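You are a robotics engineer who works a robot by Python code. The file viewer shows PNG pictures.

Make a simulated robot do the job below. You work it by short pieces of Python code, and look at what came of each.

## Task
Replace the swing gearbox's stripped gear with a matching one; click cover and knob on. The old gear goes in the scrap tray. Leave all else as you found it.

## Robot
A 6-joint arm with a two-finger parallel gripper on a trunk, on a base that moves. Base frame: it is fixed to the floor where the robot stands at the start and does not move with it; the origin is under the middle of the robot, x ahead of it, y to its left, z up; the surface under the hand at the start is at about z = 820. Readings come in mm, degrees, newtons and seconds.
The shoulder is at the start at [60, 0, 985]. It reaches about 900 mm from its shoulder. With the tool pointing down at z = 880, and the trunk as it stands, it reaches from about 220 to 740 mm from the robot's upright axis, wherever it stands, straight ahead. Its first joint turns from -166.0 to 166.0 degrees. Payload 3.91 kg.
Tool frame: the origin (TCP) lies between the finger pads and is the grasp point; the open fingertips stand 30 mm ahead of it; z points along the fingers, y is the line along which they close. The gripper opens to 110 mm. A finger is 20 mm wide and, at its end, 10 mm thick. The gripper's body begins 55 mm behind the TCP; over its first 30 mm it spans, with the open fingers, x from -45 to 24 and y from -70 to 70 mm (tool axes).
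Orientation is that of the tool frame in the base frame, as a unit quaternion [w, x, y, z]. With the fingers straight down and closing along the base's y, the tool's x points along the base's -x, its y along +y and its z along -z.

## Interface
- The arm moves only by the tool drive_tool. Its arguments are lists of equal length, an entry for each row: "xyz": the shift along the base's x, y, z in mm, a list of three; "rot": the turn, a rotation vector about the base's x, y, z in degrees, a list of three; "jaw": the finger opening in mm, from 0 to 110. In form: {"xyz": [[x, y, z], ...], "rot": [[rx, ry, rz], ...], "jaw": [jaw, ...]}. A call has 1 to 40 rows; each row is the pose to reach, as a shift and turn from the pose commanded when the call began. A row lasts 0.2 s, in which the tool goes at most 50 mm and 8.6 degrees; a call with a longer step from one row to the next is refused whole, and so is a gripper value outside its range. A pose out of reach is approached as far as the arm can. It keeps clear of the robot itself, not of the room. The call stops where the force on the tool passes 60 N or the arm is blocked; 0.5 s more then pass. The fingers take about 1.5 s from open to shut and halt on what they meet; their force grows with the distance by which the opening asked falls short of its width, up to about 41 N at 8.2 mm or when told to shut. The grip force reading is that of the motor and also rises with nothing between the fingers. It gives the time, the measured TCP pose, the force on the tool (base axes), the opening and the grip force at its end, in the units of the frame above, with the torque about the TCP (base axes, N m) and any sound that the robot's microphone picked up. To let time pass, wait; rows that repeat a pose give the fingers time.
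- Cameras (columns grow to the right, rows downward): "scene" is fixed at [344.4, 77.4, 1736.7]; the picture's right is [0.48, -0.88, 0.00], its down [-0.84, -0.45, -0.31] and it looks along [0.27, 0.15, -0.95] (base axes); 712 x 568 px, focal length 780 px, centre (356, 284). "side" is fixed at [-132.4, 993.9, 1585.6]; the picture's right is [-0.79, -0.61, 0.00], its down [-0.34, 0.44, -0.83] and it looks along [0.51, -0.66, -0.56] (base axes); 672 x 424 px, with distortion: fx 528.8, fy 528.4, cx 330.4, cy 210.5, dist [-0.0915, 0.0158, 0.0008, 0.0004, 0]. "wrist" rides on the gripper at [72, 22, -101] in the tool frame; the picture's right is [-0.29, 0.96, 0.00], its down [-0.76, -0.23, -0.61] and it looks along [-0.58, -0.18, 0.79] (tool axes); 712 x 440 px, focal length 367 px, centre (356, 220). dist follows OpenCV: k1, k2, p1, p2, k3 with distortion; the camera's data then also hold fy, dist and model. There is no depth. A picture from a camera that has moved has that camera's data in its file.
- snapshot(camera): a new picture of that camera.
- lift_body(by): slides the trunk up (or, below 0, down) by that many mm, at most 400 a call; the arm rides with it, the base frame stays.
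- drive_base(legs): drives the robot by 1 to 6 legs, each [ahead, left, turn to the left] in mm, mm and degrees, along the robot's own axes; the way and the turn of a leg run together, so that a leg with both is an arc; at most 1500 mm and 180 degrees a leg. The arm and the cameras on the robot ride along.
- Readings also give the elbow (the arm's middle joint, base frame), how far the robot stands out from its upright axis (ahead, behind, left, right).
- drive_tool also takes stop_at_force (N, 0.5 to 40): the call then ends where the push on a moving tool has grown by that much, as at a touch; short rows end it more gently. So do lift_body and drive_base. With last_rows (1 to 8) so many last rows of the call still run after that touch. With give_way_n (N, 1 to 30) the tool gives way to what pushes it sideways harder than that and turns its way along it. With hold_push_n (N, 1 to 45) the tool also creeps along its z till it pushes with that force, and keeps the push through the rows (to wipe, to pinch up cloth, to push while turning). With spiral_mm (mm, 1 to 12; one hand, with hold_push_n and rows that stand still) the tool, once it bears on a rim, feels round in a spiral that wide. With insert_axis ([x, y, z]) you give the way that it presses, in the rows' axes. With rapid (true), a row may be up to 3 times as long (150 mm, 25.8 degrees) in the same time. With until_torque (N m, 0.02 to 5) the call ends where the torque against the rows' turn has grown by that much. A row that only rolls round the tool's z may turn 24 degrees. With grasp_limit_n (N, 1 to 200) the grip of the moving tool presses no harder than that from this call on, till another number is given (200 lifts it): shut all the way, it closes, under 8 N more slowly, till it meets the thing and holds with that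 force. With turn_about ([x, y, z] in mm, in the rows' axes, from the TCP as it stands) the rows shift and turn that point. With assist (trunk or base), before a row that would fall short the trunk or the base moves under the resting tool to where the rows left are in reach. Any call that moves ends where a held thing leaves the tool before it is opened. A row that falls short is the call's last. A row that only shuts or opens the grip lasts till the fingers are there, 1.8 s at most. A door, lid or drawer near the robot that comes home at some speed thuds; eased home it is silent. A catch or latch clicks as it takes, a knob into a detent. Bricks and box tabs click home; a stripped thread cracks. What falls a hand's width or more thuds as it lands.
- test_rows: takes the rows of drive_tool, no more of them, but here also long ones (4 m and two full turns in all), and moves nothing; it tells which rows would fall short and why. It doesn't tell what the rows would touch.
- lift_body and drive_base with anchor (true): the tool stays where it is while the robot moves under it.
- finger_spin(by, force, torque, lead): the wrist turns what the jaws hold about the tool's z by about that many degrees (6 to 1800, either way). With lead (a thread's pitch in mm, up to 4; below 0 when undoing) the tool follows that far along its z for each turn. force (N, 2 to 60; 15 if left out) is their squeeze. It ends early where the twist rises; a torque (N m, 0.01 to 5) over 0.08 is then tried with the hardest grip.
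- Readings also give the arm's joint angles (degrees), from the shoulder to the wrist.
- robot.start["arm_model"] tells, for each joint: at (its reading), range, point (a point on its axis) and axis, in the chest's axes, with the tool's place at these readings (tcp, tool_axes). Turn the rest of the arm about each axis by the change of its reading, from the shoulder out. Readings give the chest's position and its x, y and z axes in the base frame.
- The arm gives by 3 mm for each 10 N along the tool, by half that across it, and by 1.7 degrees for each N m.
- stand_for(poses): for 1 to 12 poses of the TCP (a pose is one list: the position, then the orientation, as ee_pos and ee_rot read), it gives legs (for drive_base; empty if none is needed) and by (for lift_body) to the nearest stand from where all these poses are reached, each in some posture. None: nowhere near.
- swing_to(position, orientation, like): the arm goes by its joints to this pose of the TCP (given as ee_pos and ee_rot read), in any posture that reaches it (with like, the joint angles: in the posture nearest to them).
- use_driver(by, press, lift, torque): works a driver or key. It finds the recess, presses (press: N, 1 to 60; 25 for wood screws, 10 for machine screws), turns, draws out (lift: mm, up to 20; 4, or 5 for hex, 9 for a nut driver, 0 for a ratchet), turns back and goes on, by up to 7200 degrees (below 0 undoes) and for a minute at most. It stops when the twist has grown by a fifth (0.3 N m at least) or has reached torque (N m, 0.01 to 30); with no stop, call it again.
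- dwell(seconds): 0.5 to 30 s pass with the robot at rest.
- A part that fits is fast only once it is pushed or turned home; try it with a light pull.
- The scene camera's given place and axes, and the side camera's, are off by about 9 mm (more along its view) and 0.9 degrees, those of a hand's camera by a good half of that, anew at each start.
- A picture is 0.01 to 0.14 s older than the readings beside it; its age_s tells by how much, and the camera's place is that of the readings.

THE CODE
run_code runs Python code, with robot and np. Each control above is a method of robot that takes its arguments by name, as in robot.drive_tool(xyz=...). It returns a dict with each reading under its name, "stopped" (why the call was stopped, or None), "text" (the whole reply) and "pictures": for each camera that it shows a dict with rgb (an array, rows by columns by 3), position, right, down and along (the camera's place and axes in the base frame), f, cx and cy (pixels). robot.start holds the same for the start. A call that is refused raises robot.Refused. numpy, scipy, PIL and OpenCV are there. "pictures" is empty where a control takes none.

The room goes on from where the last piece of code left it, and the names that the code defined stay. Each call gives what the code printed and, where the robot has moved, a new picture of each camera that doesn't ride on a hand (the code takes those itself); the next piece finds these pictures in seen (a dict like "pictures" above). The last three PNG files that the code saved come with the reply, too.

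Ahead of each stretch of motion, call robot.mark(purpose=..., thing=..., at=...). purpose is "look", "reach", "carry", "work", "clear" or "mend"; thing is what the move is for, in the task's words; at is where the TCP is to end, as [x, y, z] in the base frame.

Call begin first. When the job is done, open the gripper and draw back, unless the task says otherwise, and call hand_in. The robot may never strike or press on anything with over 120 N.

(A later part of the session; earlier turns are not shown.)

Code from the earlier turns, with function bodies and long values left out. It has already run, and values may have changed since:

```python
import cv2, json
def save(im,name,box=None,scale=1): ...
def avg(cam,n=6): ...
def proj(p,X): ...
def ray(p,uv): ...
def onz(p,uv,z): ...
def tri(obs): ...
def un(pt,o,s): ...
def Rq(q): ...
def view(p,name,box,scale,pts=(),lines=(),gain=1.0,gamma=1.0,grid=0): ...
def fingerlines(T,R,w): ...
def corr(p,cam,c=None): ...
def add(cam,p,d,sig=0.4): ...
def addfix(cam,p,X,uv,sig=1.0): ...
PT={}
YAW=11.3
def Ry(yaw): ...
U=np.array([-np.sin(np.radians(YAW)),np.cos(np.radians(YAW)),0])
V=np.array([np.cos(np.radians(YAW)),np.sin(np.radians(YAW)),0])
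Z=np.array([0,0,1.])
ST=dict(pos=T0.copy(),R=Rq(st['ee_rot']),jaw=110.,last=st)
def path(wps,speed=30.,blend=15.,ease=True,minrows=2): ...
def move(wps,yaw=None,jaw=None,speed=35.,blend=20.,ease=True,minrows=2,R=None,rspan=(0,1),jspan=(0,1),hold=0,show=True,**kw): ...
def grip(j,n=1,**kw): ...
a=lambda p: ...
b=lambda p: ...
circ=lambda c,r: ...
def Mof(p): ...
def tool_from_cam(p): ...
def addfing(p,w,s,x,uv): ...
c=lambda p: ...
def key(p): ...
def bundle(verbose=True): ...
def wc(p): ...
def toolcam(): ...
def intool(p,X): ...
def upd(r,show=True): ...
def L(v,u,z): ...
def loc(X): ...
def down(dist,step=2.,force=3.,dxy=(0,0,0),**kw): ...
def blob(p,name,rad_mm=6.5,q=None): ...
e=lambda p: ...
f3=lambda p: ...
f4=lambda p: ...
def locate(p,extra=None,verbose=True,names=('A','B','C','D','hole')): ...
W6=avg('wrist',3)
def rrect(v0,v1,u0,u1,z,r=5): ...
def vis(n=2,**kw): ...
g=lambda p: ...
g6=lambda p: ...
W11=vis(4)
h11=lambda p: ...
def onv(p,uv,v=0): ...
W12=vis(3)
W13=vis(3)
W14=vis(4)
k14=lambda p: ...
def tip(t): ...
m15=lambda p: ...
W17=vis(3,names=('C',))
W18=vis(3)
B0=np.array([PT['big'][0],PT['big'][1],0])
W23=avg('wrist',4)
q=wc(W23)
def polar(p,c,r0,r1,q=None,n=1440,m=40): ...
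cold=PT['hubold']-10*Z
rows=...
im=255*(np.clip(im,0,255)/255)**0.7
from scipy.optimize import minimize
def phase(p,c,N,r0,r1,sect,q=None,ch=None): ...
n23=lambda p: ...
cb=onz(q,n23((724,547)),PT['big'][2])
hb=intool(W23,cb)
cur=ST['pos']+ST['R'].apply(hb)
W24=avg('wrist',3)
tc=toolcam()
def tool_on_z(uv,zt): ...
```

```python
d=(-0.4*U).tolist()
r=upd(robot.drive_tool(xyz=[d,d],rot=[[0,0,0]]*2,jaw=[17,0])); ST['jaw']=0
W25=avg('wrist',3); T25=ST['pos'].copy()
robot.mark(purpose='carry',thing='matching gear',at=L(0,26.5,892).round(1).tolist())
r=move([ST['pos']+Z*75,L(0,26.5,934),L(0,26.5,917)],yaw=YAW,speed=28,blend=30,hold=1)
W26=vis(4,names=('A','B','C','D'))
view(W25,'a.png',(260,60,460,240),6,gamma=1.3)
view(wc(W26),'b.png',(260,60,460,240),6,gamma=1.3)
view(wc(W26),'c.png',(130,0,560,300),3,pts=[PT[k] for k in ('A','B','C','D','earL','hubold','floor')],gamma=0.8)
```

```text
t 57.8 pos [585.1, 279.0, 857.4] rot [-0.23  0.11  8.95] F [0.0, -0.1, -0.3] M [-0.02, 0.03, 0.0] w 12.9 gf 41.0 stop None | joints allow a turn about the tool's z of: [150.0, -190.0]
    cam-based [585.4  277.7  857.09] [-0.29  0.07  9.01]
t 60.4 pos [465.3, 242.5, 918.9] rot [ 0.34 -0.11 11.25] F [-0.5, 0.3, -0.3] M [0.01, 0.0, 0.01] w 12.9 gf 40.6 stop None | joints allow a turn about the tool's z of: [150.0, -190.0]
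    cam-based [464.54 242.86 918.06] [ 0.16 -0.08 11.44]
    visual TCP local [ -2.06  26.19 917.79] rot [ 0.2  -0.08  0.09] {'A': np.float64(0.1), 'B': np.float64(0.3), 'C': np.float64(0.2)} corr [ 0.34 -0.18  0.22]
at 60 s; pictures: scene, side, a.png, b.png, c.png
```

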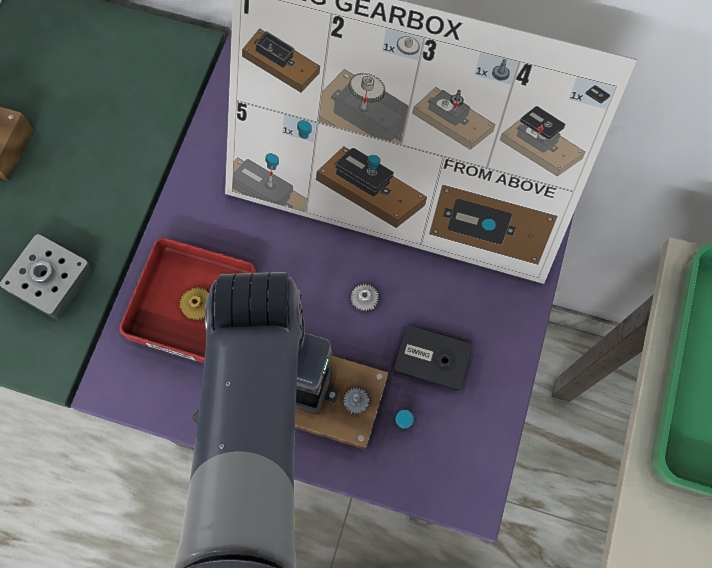

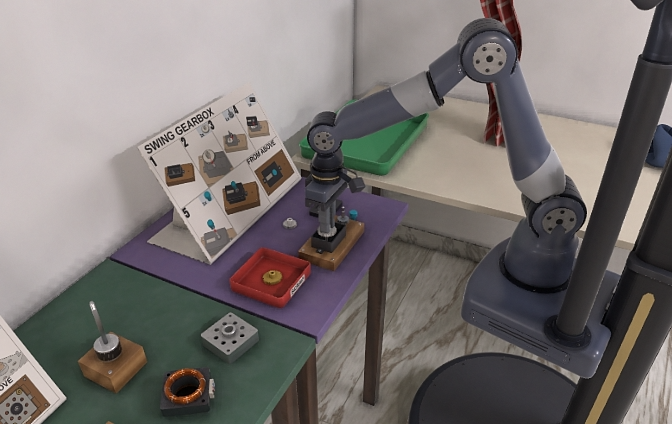

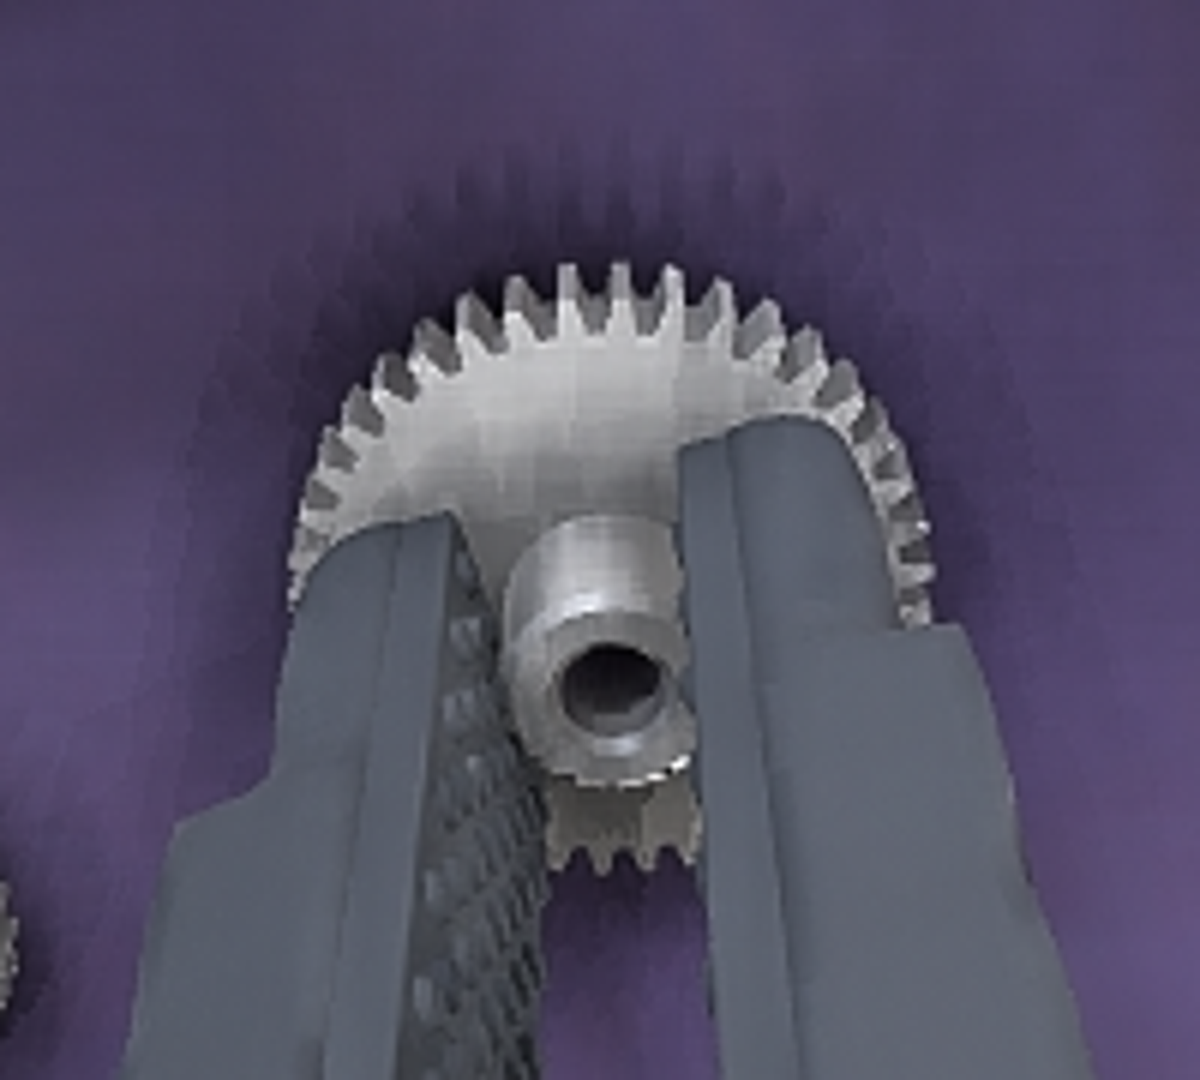

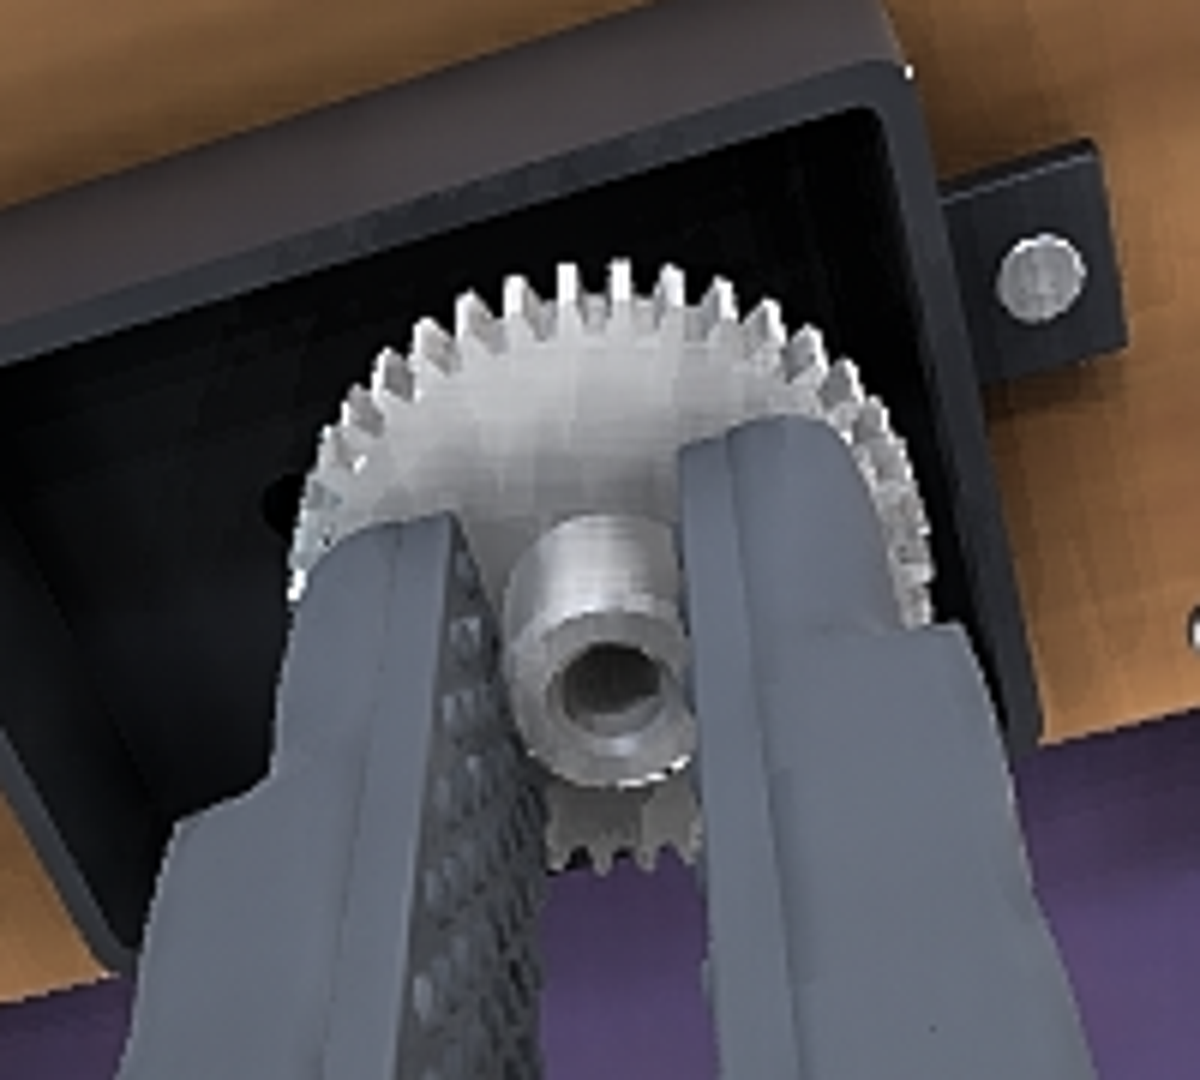

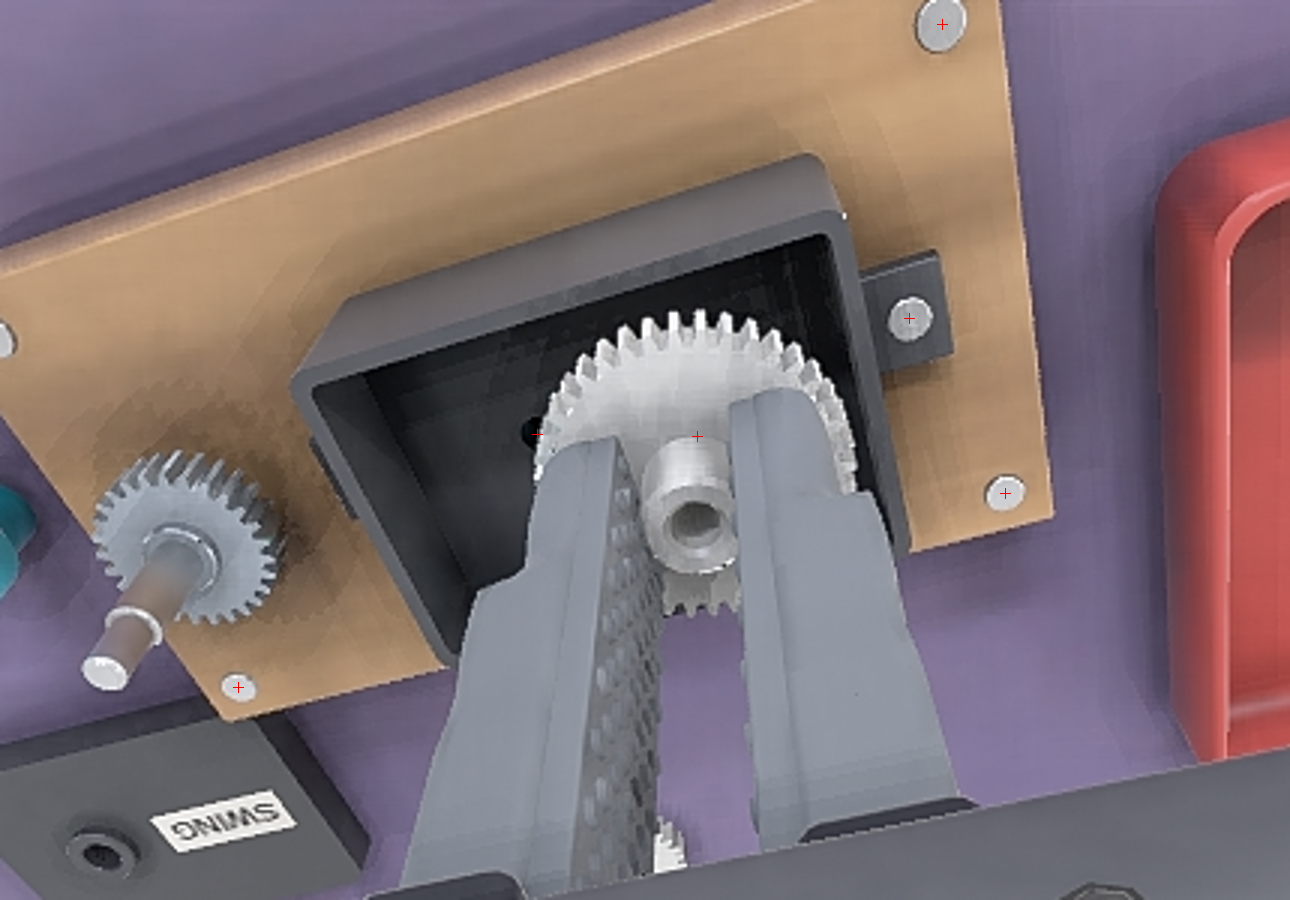

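```python
tc=toolcam()
print('old hub in tool by pixel',onz(tc,un((722,678),(200,20),4.5),22.67))
hubT=onz(tc,un((611,688),(260,60),6),21.9); print('new hub in tool',hubT)
bore=hubT+[0,0,16]
PIN=L(-0.1,26.45,868)
e0=PIN-tip(bore); print('err',e0@V,e0@U,e0[2])
print('phase in hand',phase(W26,tip(hubT+[0,0,10]),40,19.5,20.5,[(125,255)]))
r=down(9,step=2.3,force=3,dxy=(e0@V-1.0)*V+(e0@U)*U)
W27=vis(3,names=('A','B','C','D')); e1=PIN-tip(bore); print('err',e1@V,e1@U,e1[2])
```

```text
old hub in tool by pixel [ 0.62 -0.14 22.67]
new hub in tool [-0.73 -0.01 21.9 ]
err 1.149498754069241 0.14876201574549333 -11.888822374152369
phase in hand (np.float64(0.7127562865488108), array([0.24, 0.27]), np.float64(0.05091817098178501))
t 61.6 pos [465.9, 244.5, 907.8] rot [ 0.23  0.   11.25] F [-0.6, 0.5, -0.3] M [0.01, -0.01, 0.0] w 12.9 gf 40.9 stop None | joints allow a turn about the tool's z of: [150.0, -190.0]
    cam-based [464.58 243.7  907.7 ] [ 0.21 -0.12 11.25]
    visual TCP local [ -1.92  27.22 907.94] rot [ 0.2  -0.11 -0.01] {'A': np.float64(0.3), 'B': np.float64(0.3), 'C': np.float64(0.1)} corr [ 0.49  0.02 -0.26]
err 0.9932814075932014 -0.8758854637588053 -2.043501538468604
at 62 s; pictures: scene, side
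```

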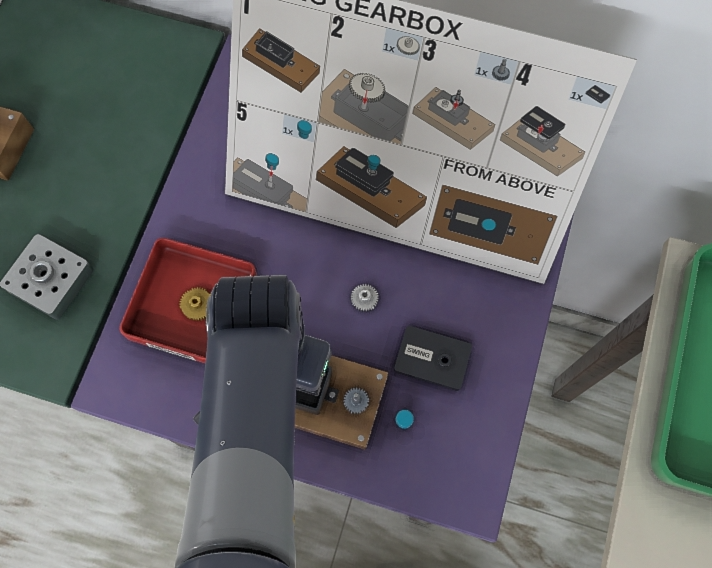

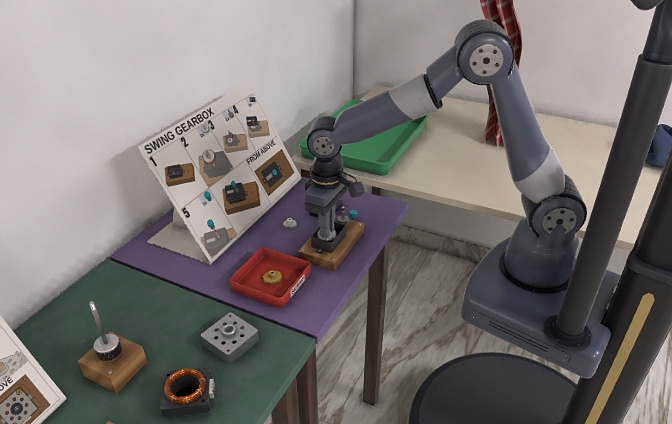

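```python
robot.mark(purpose='work',thing='matching gear',at=L(-0.7,26.4,891.6).round(1).tolist())
err=1.0*V-0.8*U
xyz=[err.tolist(),(err-Z*0.5).tolist()]+[(err-Z*z).tolist() for z in (1.5,2.5,3.5,5,7,9,11,13,14.5,16,17.2,18.4,19.6)]
r=upd(robot.drive_tool(xyz=xyz,rot=[[0,0,0]]*len(xyz),jaw=[0]*len(xyz),stop_at_force=4))
W28=vis(3,names=('A','B','C','D')); e1=PIN-tip(bore); print('err',e1@V,e1@U,e1[2],'hub top',loc(tip(hubT)))
view(wc(W28),'a.png',(260,60,460,240),6,gamma=1.0)
```

```text
t 65.3 pos [466.7, 243.2, 893.0] rot [ 0.23 -0.11 11.25] F [0.1, -1.6, -0.3] M [-0.06, -0.02, 0.02] w 12.9 gf 41.1 stop stopped in row 15: the force on the tool changed by as much as was asked; the commanded pose now lies on the row's line, as far along as the tool got | joints allow a turn about the tool's z of: [150.0, -190.0] / stopped in row 15: the force on the tool changed by as much as was asked; the commanded pose now lies on the row's line, as far along as the tool got
    cam-based [465.86 243.49 893.02] [ 0.17 -0.21 11.35]
    visual TCP local [ -0.85  26.58 892.27] rot [ 0.18 -0.19  0.08] {'A': np.float64(0.2), 'B': np.float64(0.2), 'C': np.float64(0.1)} corr [ 0.27 -0.62  0.46]
err -0.12735764776392997 -0.2154437014120393 13.623163280776339 hub top [ -0.03  26.63 870.38]
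at 65 s; pictures: scene, side, a.png
```

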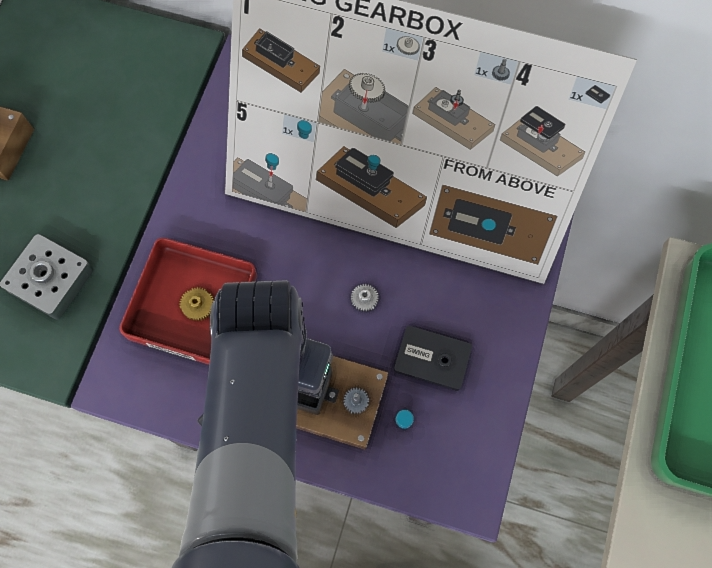

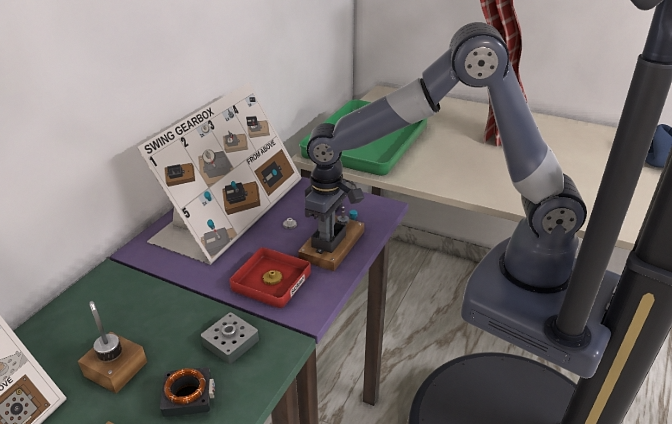

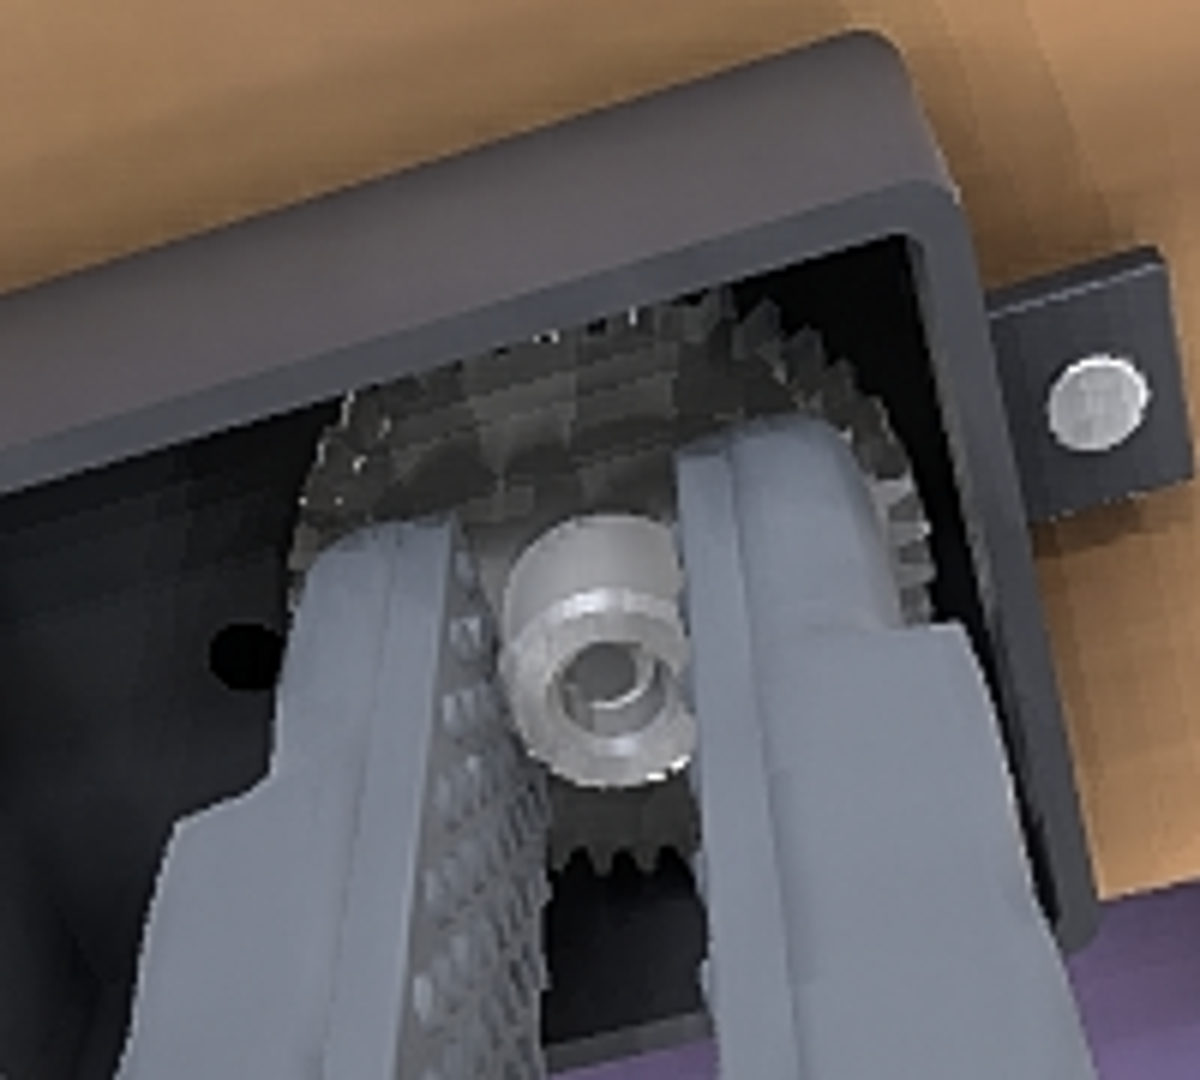

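```python
robot.mark(purpose='clear',thing='matching gear',at=(ST['pos']+Z*45).round(1).tolist())
p0=ST['pos'].copy()
grip(19.5)
ST['pos']=p0
robot.mark(purpose='reach',thing='shaft gear',at=L(0,-60.7,897).round(1).tolist())
r=move([p0+Z*50,L(0,-60.7,944),L(0,-60.7,930)],yaw=YAW,jaw=24,jspan=(0.35,1),speed=26,blend=14,hold=1)
W29=vis(4,names=('A','B','C','D'))
view(wc(W29),'a.png',(280,0,660,240),4,pts=[PT[k] for k in ('A','B','C','D','earL','earR','hubold','floor')]+[L(-0.2,-60.7,893)],gamma=0.7)
S29=avg('scene',6); view(S29,'c.png',(240,330,400,425),8,gamma=0.7)
```

```text
t 65.8 pos [466.0, 245.3, 892.1] rot [ 0.11 -0.11 11.36] F [0.3, -0.3, 0.3] M [0.02, 0.0, 0.01] w 19.7 gf 0.1 stop None | mean force: [0.25, -0.48, -0.07] / joints allow a turn about the tool's z of: [150.0, -190.0]
    cam-based [465.44 243.89 890.25] [-0.   -0.11 11.45]
t 68.1 pos [484.8, 159.4, 929.6] rot [ 0.57  0.   11.36] F [-0.4, 0.3, 0.6] M [0.0, -0.01, 0.02] w 23.7 gf 0.1 stop None | joints allow a turn about the tool's z of: [160.0, -180.0]
    cam-based [484.29 158.69 929.36] [ 0.58  0.08 11.37]
    visual TCP local [  0.42 -60.81 929.88] rot [0.56 0.13 0.06] {'B': np.float64(0.2), 'C': np.float64(0.1)} corr [-0.32  0.14 -0.54]
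at 68 s; pictures: scene, side, a.png, c.png
```

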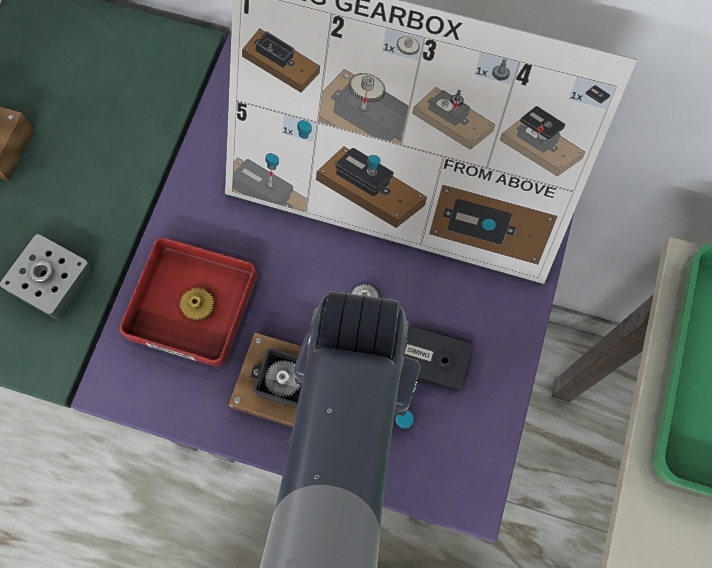

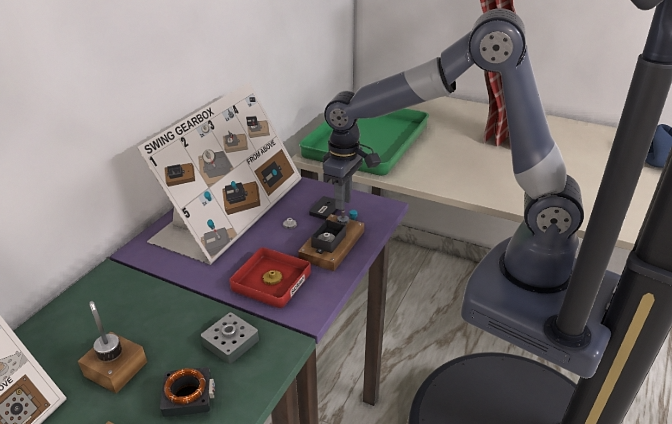

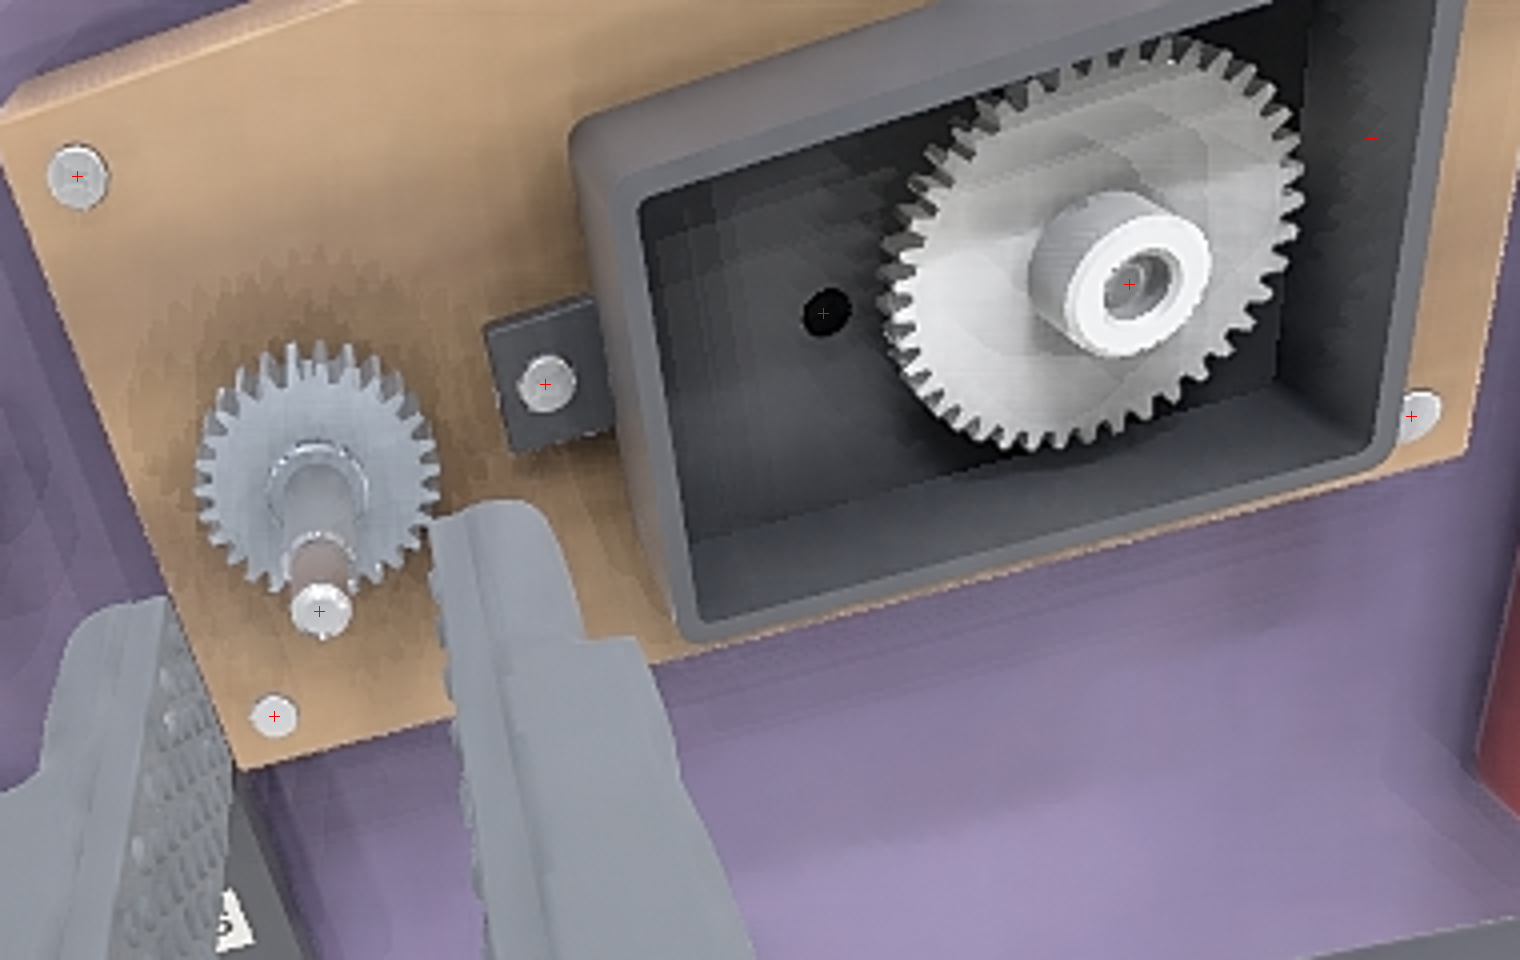

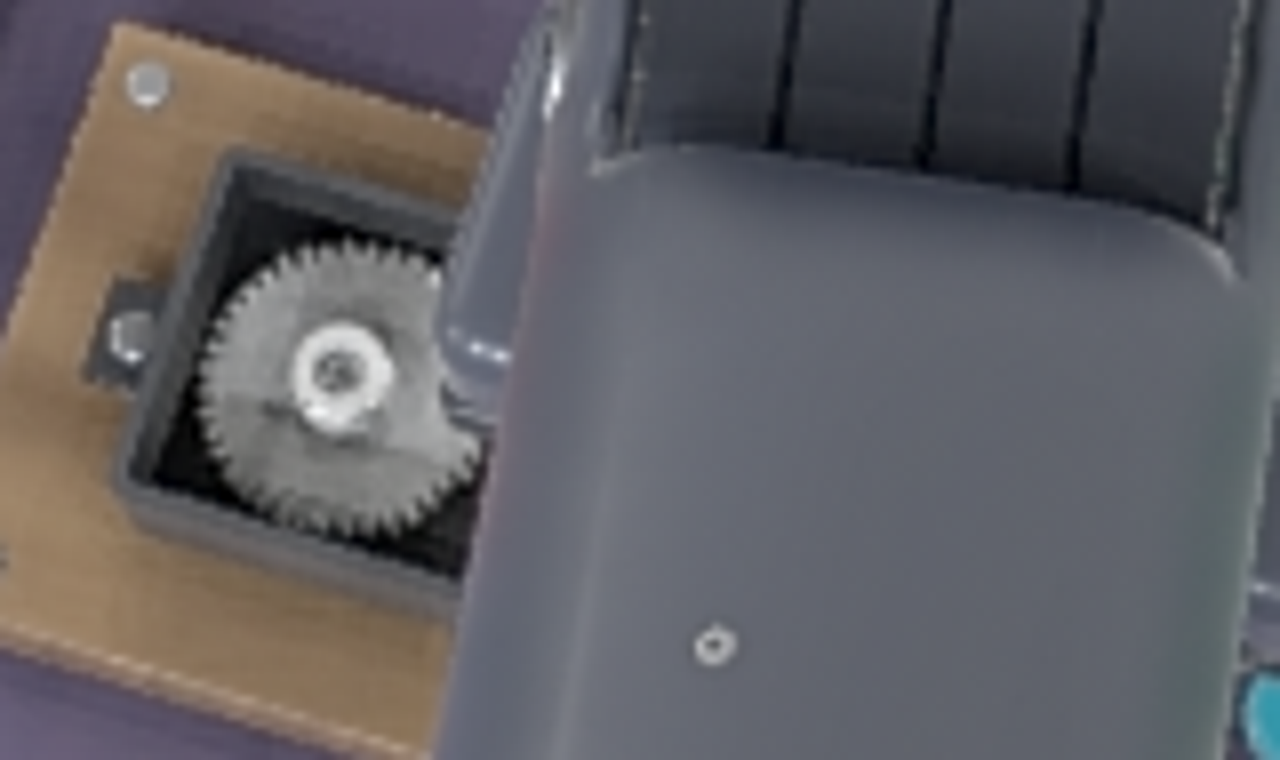

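```python
n29=lambda p:un(p,(280,0),4)
ST['pos'],ST['R']=locate(W29,extra=dict(earR=n29((546,383)),floor=n29((827,312))),names=('B','C'))
q=wc(W29); print('hub',loc(onv(q,n29((1137,284)))),'shaft',loc(onz(q,n29((321,611)),893)))
print('new phase',phase(W29,L(0,26.45,860),40,19.5,20.5,[(-80,160)]))
r=move(L(-0.4,-60.6,897),yaw=YAW,jaw=17,speed=14,hold=1)
W30=avg('wrist',3); view(wc(W30),'a.png',(200,20,560,300),4,pts=[PT[k] for k in ('hole','B','C','earR','floor')]+[L(-0.2,-60.7,893)],gamma=0.7)
```

```text
visual TCP local [  0.63 -60.96 929.43] rot [0.56 0.13 0.05] {'B': np.float64(0.2), 'C': np.float64(0.5), 'earR': np.float64(0.2), 'floor': np.float64(0.4)} corr [-0.39  0.05 -0.04]
hub [  0.    26.76 870.07] shaft [ -0.27 -60.65 893.  ]
new phase (np.float64(-0.08662960572792518), array([0.27, 0.26]), np.float64(0.6155603348536381))
t 69.7 pos [482.9, 158.6, 897.8] rot [-0.11  0.11 11.25] F [-0.3, 0.0, -0.4] M [-0.01, -0.01, 0.01] w 16.5 gf 0.0 stop None | joints allow a turn about the tool's z of: [160.0, -180.0]
    cam-based [482.62 158.1  897.67] [-0.2   0.14 11.37]
at 70 s; pictures: scene, side, a.png
```

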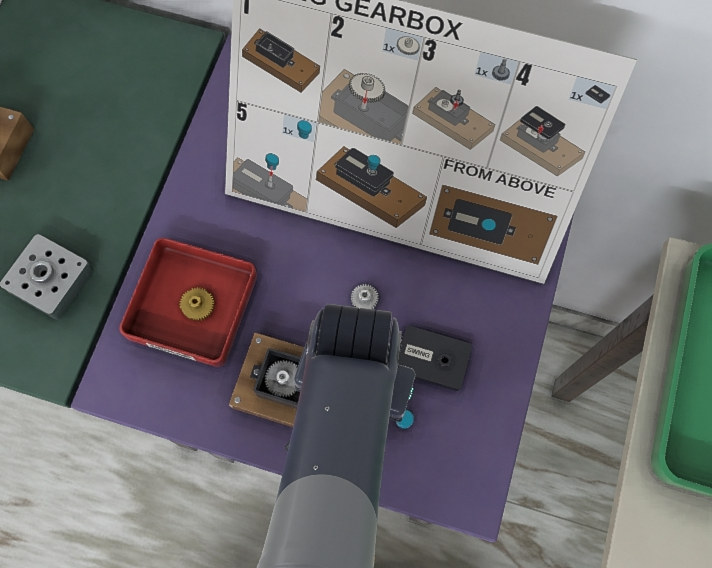

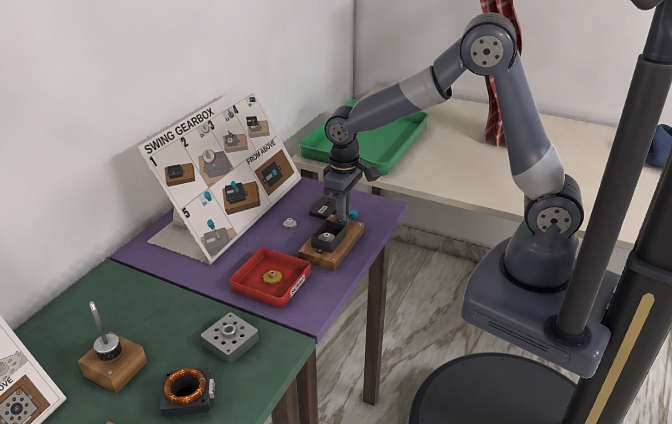

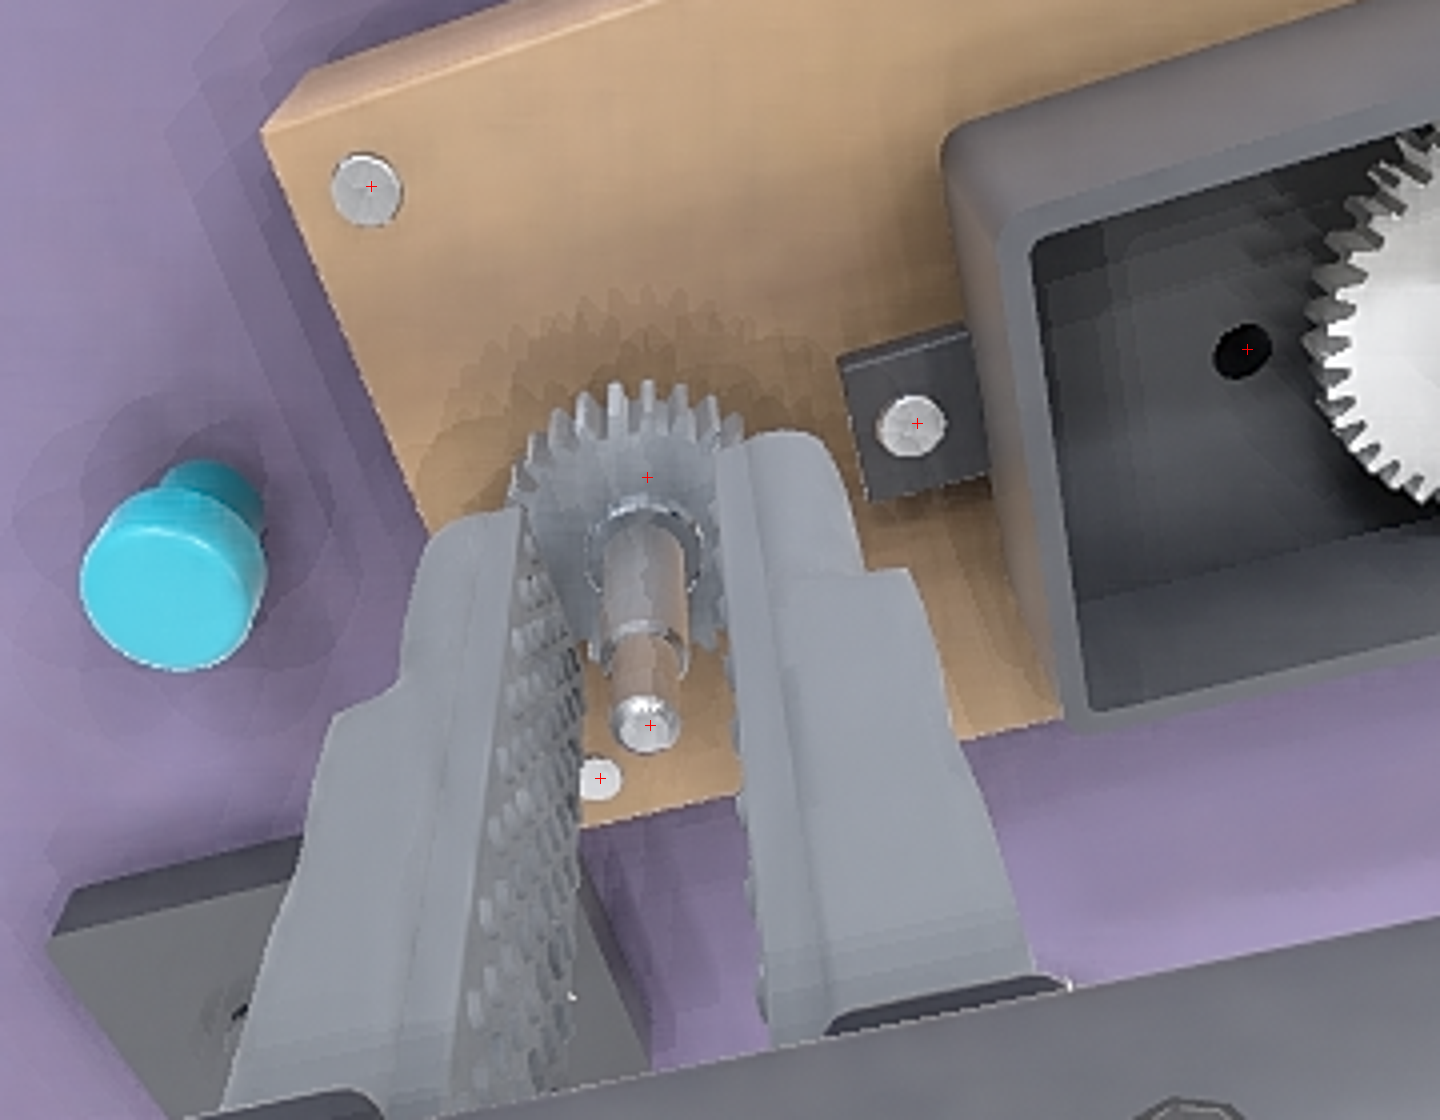

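```python
ST['pos'],ST['R']=locate(W30,extra=dict(earR=m15((912,426)),floor=m15((1243,351))),names=('C',))
s_top=onz(wc(W30),m15((646,728)),893); print('shaft top',loc(s_top),intool(W30,s_top))
d=(0.6*V+U*intool(W30,s_top)[1]).tolist()
r=upd(robot.drive_tool(xyz=[d,d],rot=[[0,0,0]]*2,jaw=[12,0])); ST['jaw']=0
W31=avg('wrist',3); view(wc(W31),'a.png',(200,20,560,300),4,pts=[PT[k] for k in ('hole','B','C','earR','floor')],gamma=0.7)
I=np.concatenate([np.asarray(p['rgb'])[95:215,310:410] for p in (W17,W31)],1); save(I,'b.png',None,7)
```

```text
visual TCP local [ -1.12 -60.29 897.51] rot [-0.19  0.12  0.04] {'C': np.float64(0.3), 'earR': np.float64(0.2), 'floor': np.float64(0.2)} corr [ 0.46 -0.26 -0.01]
shaft top [ -0.22 -60.65 893.  ] [-0.92 -0.36  4.51]
t 70.7 pos [484.6, 157.9, 898.5] rot [-0.23  0.23 11.25] F [1.0, 0.1, 0.8] M [0.06, 0.0, 0.01] w 6.6 gf 41.4 stop None | joints allow a turn about the tool's z of: [160.0, -180.0]
    cam-based [483.29 157.87 896.94] [-0.29  0.11 11.32]
at 71 s; pictures: scene, side, a.png, b.png
```

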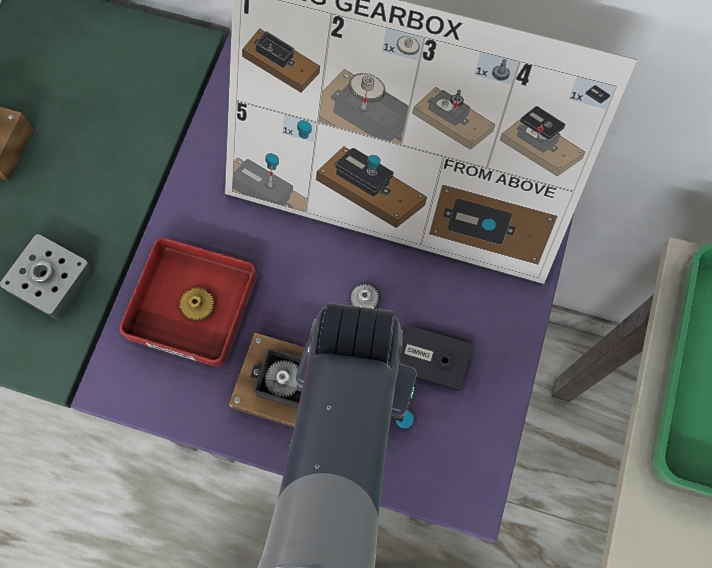

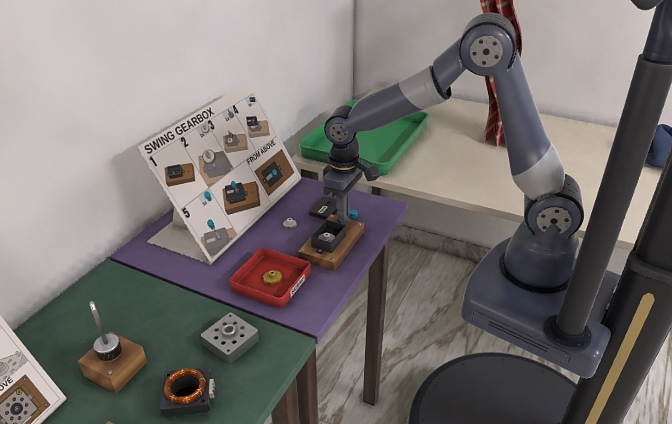

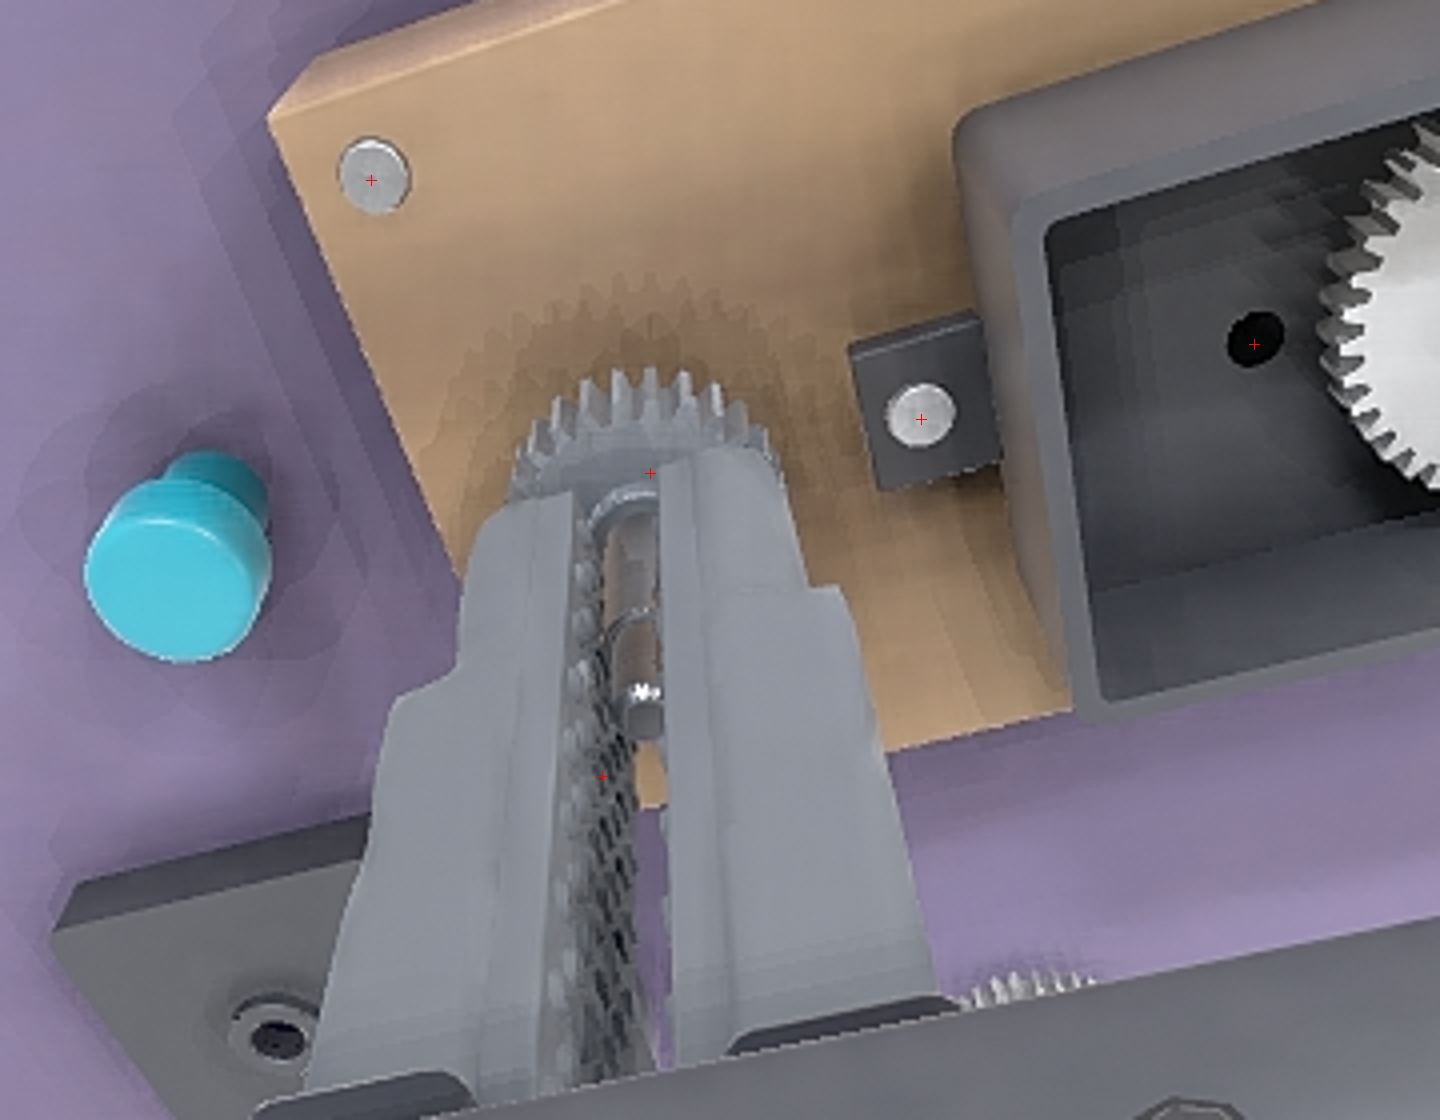

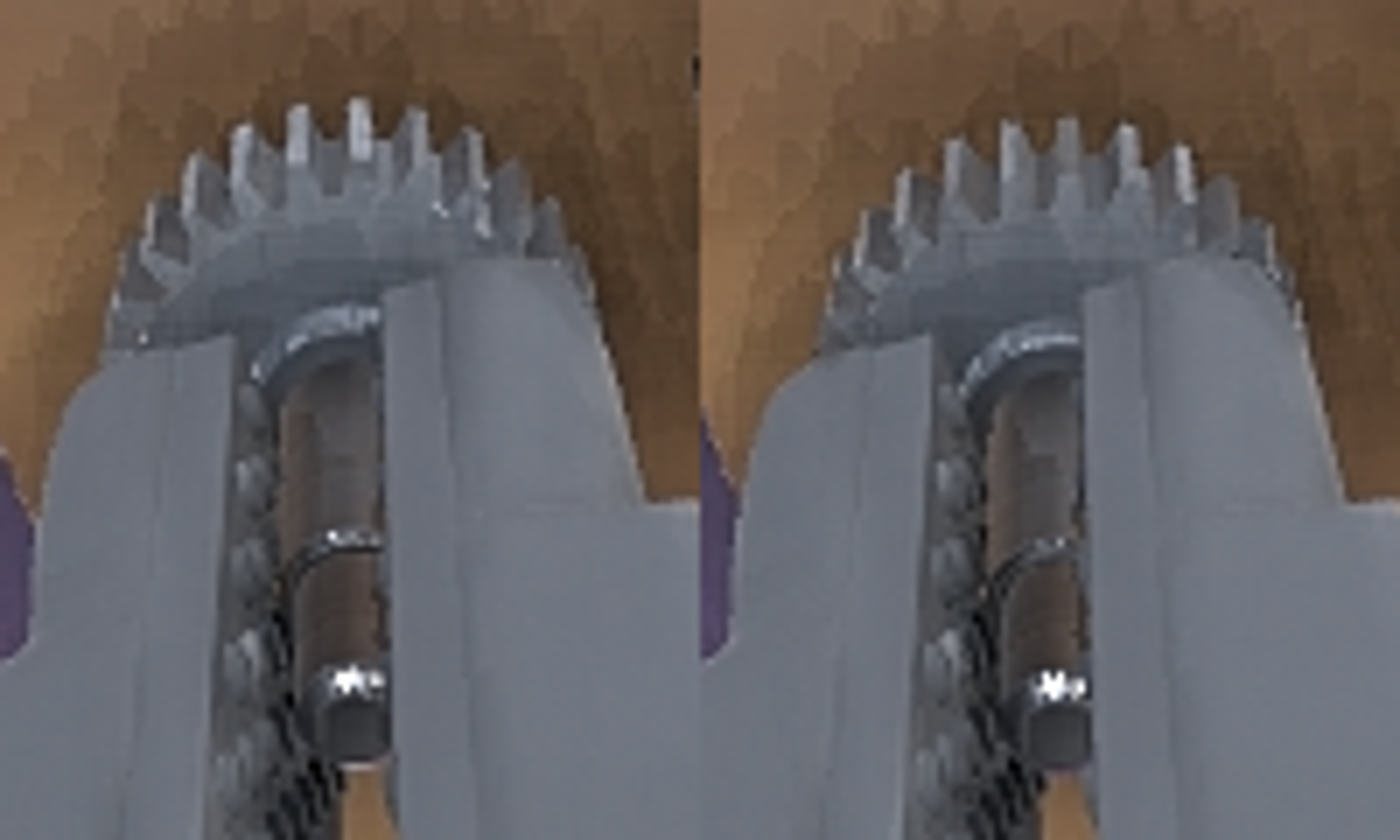

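```python
ST['pos'],ST['R']=locate(W31,extra=dict(earR=m15((922,415)),floor=m15((1256,339))),names=('C',))
stubA=intool(W31,L(-0.23,-60.67,838)); print('stub by hole',stubA,'top',intool(W31,L(-0.22,-60.65,893)))
tc=toolcam()
for nm,uv0,uv1,z0 in [('top',(360,770),(1060-700,774),3.9),('tooth',(359,98),(1068-700,118),45)]:
    a0=onz(tc,un(uv0,(310,95),7),z0); a1=onz(tc,un(uv1,(310,95),7),z0+0.6); print(nm,a0,a1,a1-a0)
robot.mark(purpose='carry',thing='shaft gear',at=L(0,0,906).round(1).tolist())
p0=ST['pos'].copy()
zs=[2,5,9,14]
r=upd(robot.drive_tool(xyz=[[0,0,z] for z in zs],rot=[[0,0,0]]*len(zs),jaw=[0]*len(zs),stop_at_force=15))
ST['pos']=p0+Z*14
r=move([p0+Z*54,L(0,0,950),L(0,0,926)],yaw=YAW,speed=20,blend=14,hold=1)
W32=vis(4,names=('A','B','C','hole'))
view(wc(W32),'a.png',(180,20,540,260),4,pts=[PT[k] for k in ('hole','A','B','C','earR','earL','floor')],gamma=0.7)
I=np.concatenate([np.asarray(p['rgb'])[95:215,310:410] for p in (W14,W32)],1); save(I,'b.png',None,7)
```

```text
visual TCP local [ -0.17 -61.37 897.32] rot [-0.3   0.07 -0.  ] {'C': np.float64(0.1), 'earR': np.float64(0.2), 'floor': np.float64(0.1)} corr [-0.12  0.47 -0.11]
stub by hole [-0.06  0.99 59.3 ] top [0.05 0.74 4.31]
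top [-1.67 -0.6   3.9 ] [-2.31 -0.78  4.5 ] [-0.63 -0.18  0.6 ]
tooth [14.84  4.54 45.  ] [13.35  4.65 45.6 ] [-1.48  0.1   0.6 ]
t 72.0 pos [485.4, 158.4, 911.8] rot [-0.23  0.23 11.25] F [0.0, 0.7, -0.6] M [0.0, 0.01, -0.01] w 6.6 gf 40.7 stop None | joints allow a turn about the tool's z of: [160.0, -180.0]
    cam-based [483.95 157.09 911.12] [-0.31  0.13 11.28]
t 74.1 pos [473.0, 218.5, 924.9] rot [ 0.23  0.   11.36] F [0.5, -0.7, -0.6] M [0.0, -0.01, -0.01] w 6.6 gf 41.0 stop None | joints allow a turn about the tool's z of: [150.0, -190.0]
    cam-based [472.09 218.7  923.86] [ 0.06  0.02 11.38]
    visual TCP local [  1.16   1.02 924.82] rot [ 0.09 -0.    0.03] {'A': np.float64(0.2), 'B': np.float64(0.1), 'C': np.float64(0.2), 'hole': np.float64(0.1)} corr [ 0.5   0.95 -0.44]
at 74 s; pictures: scene, side, a.png, b.png
```

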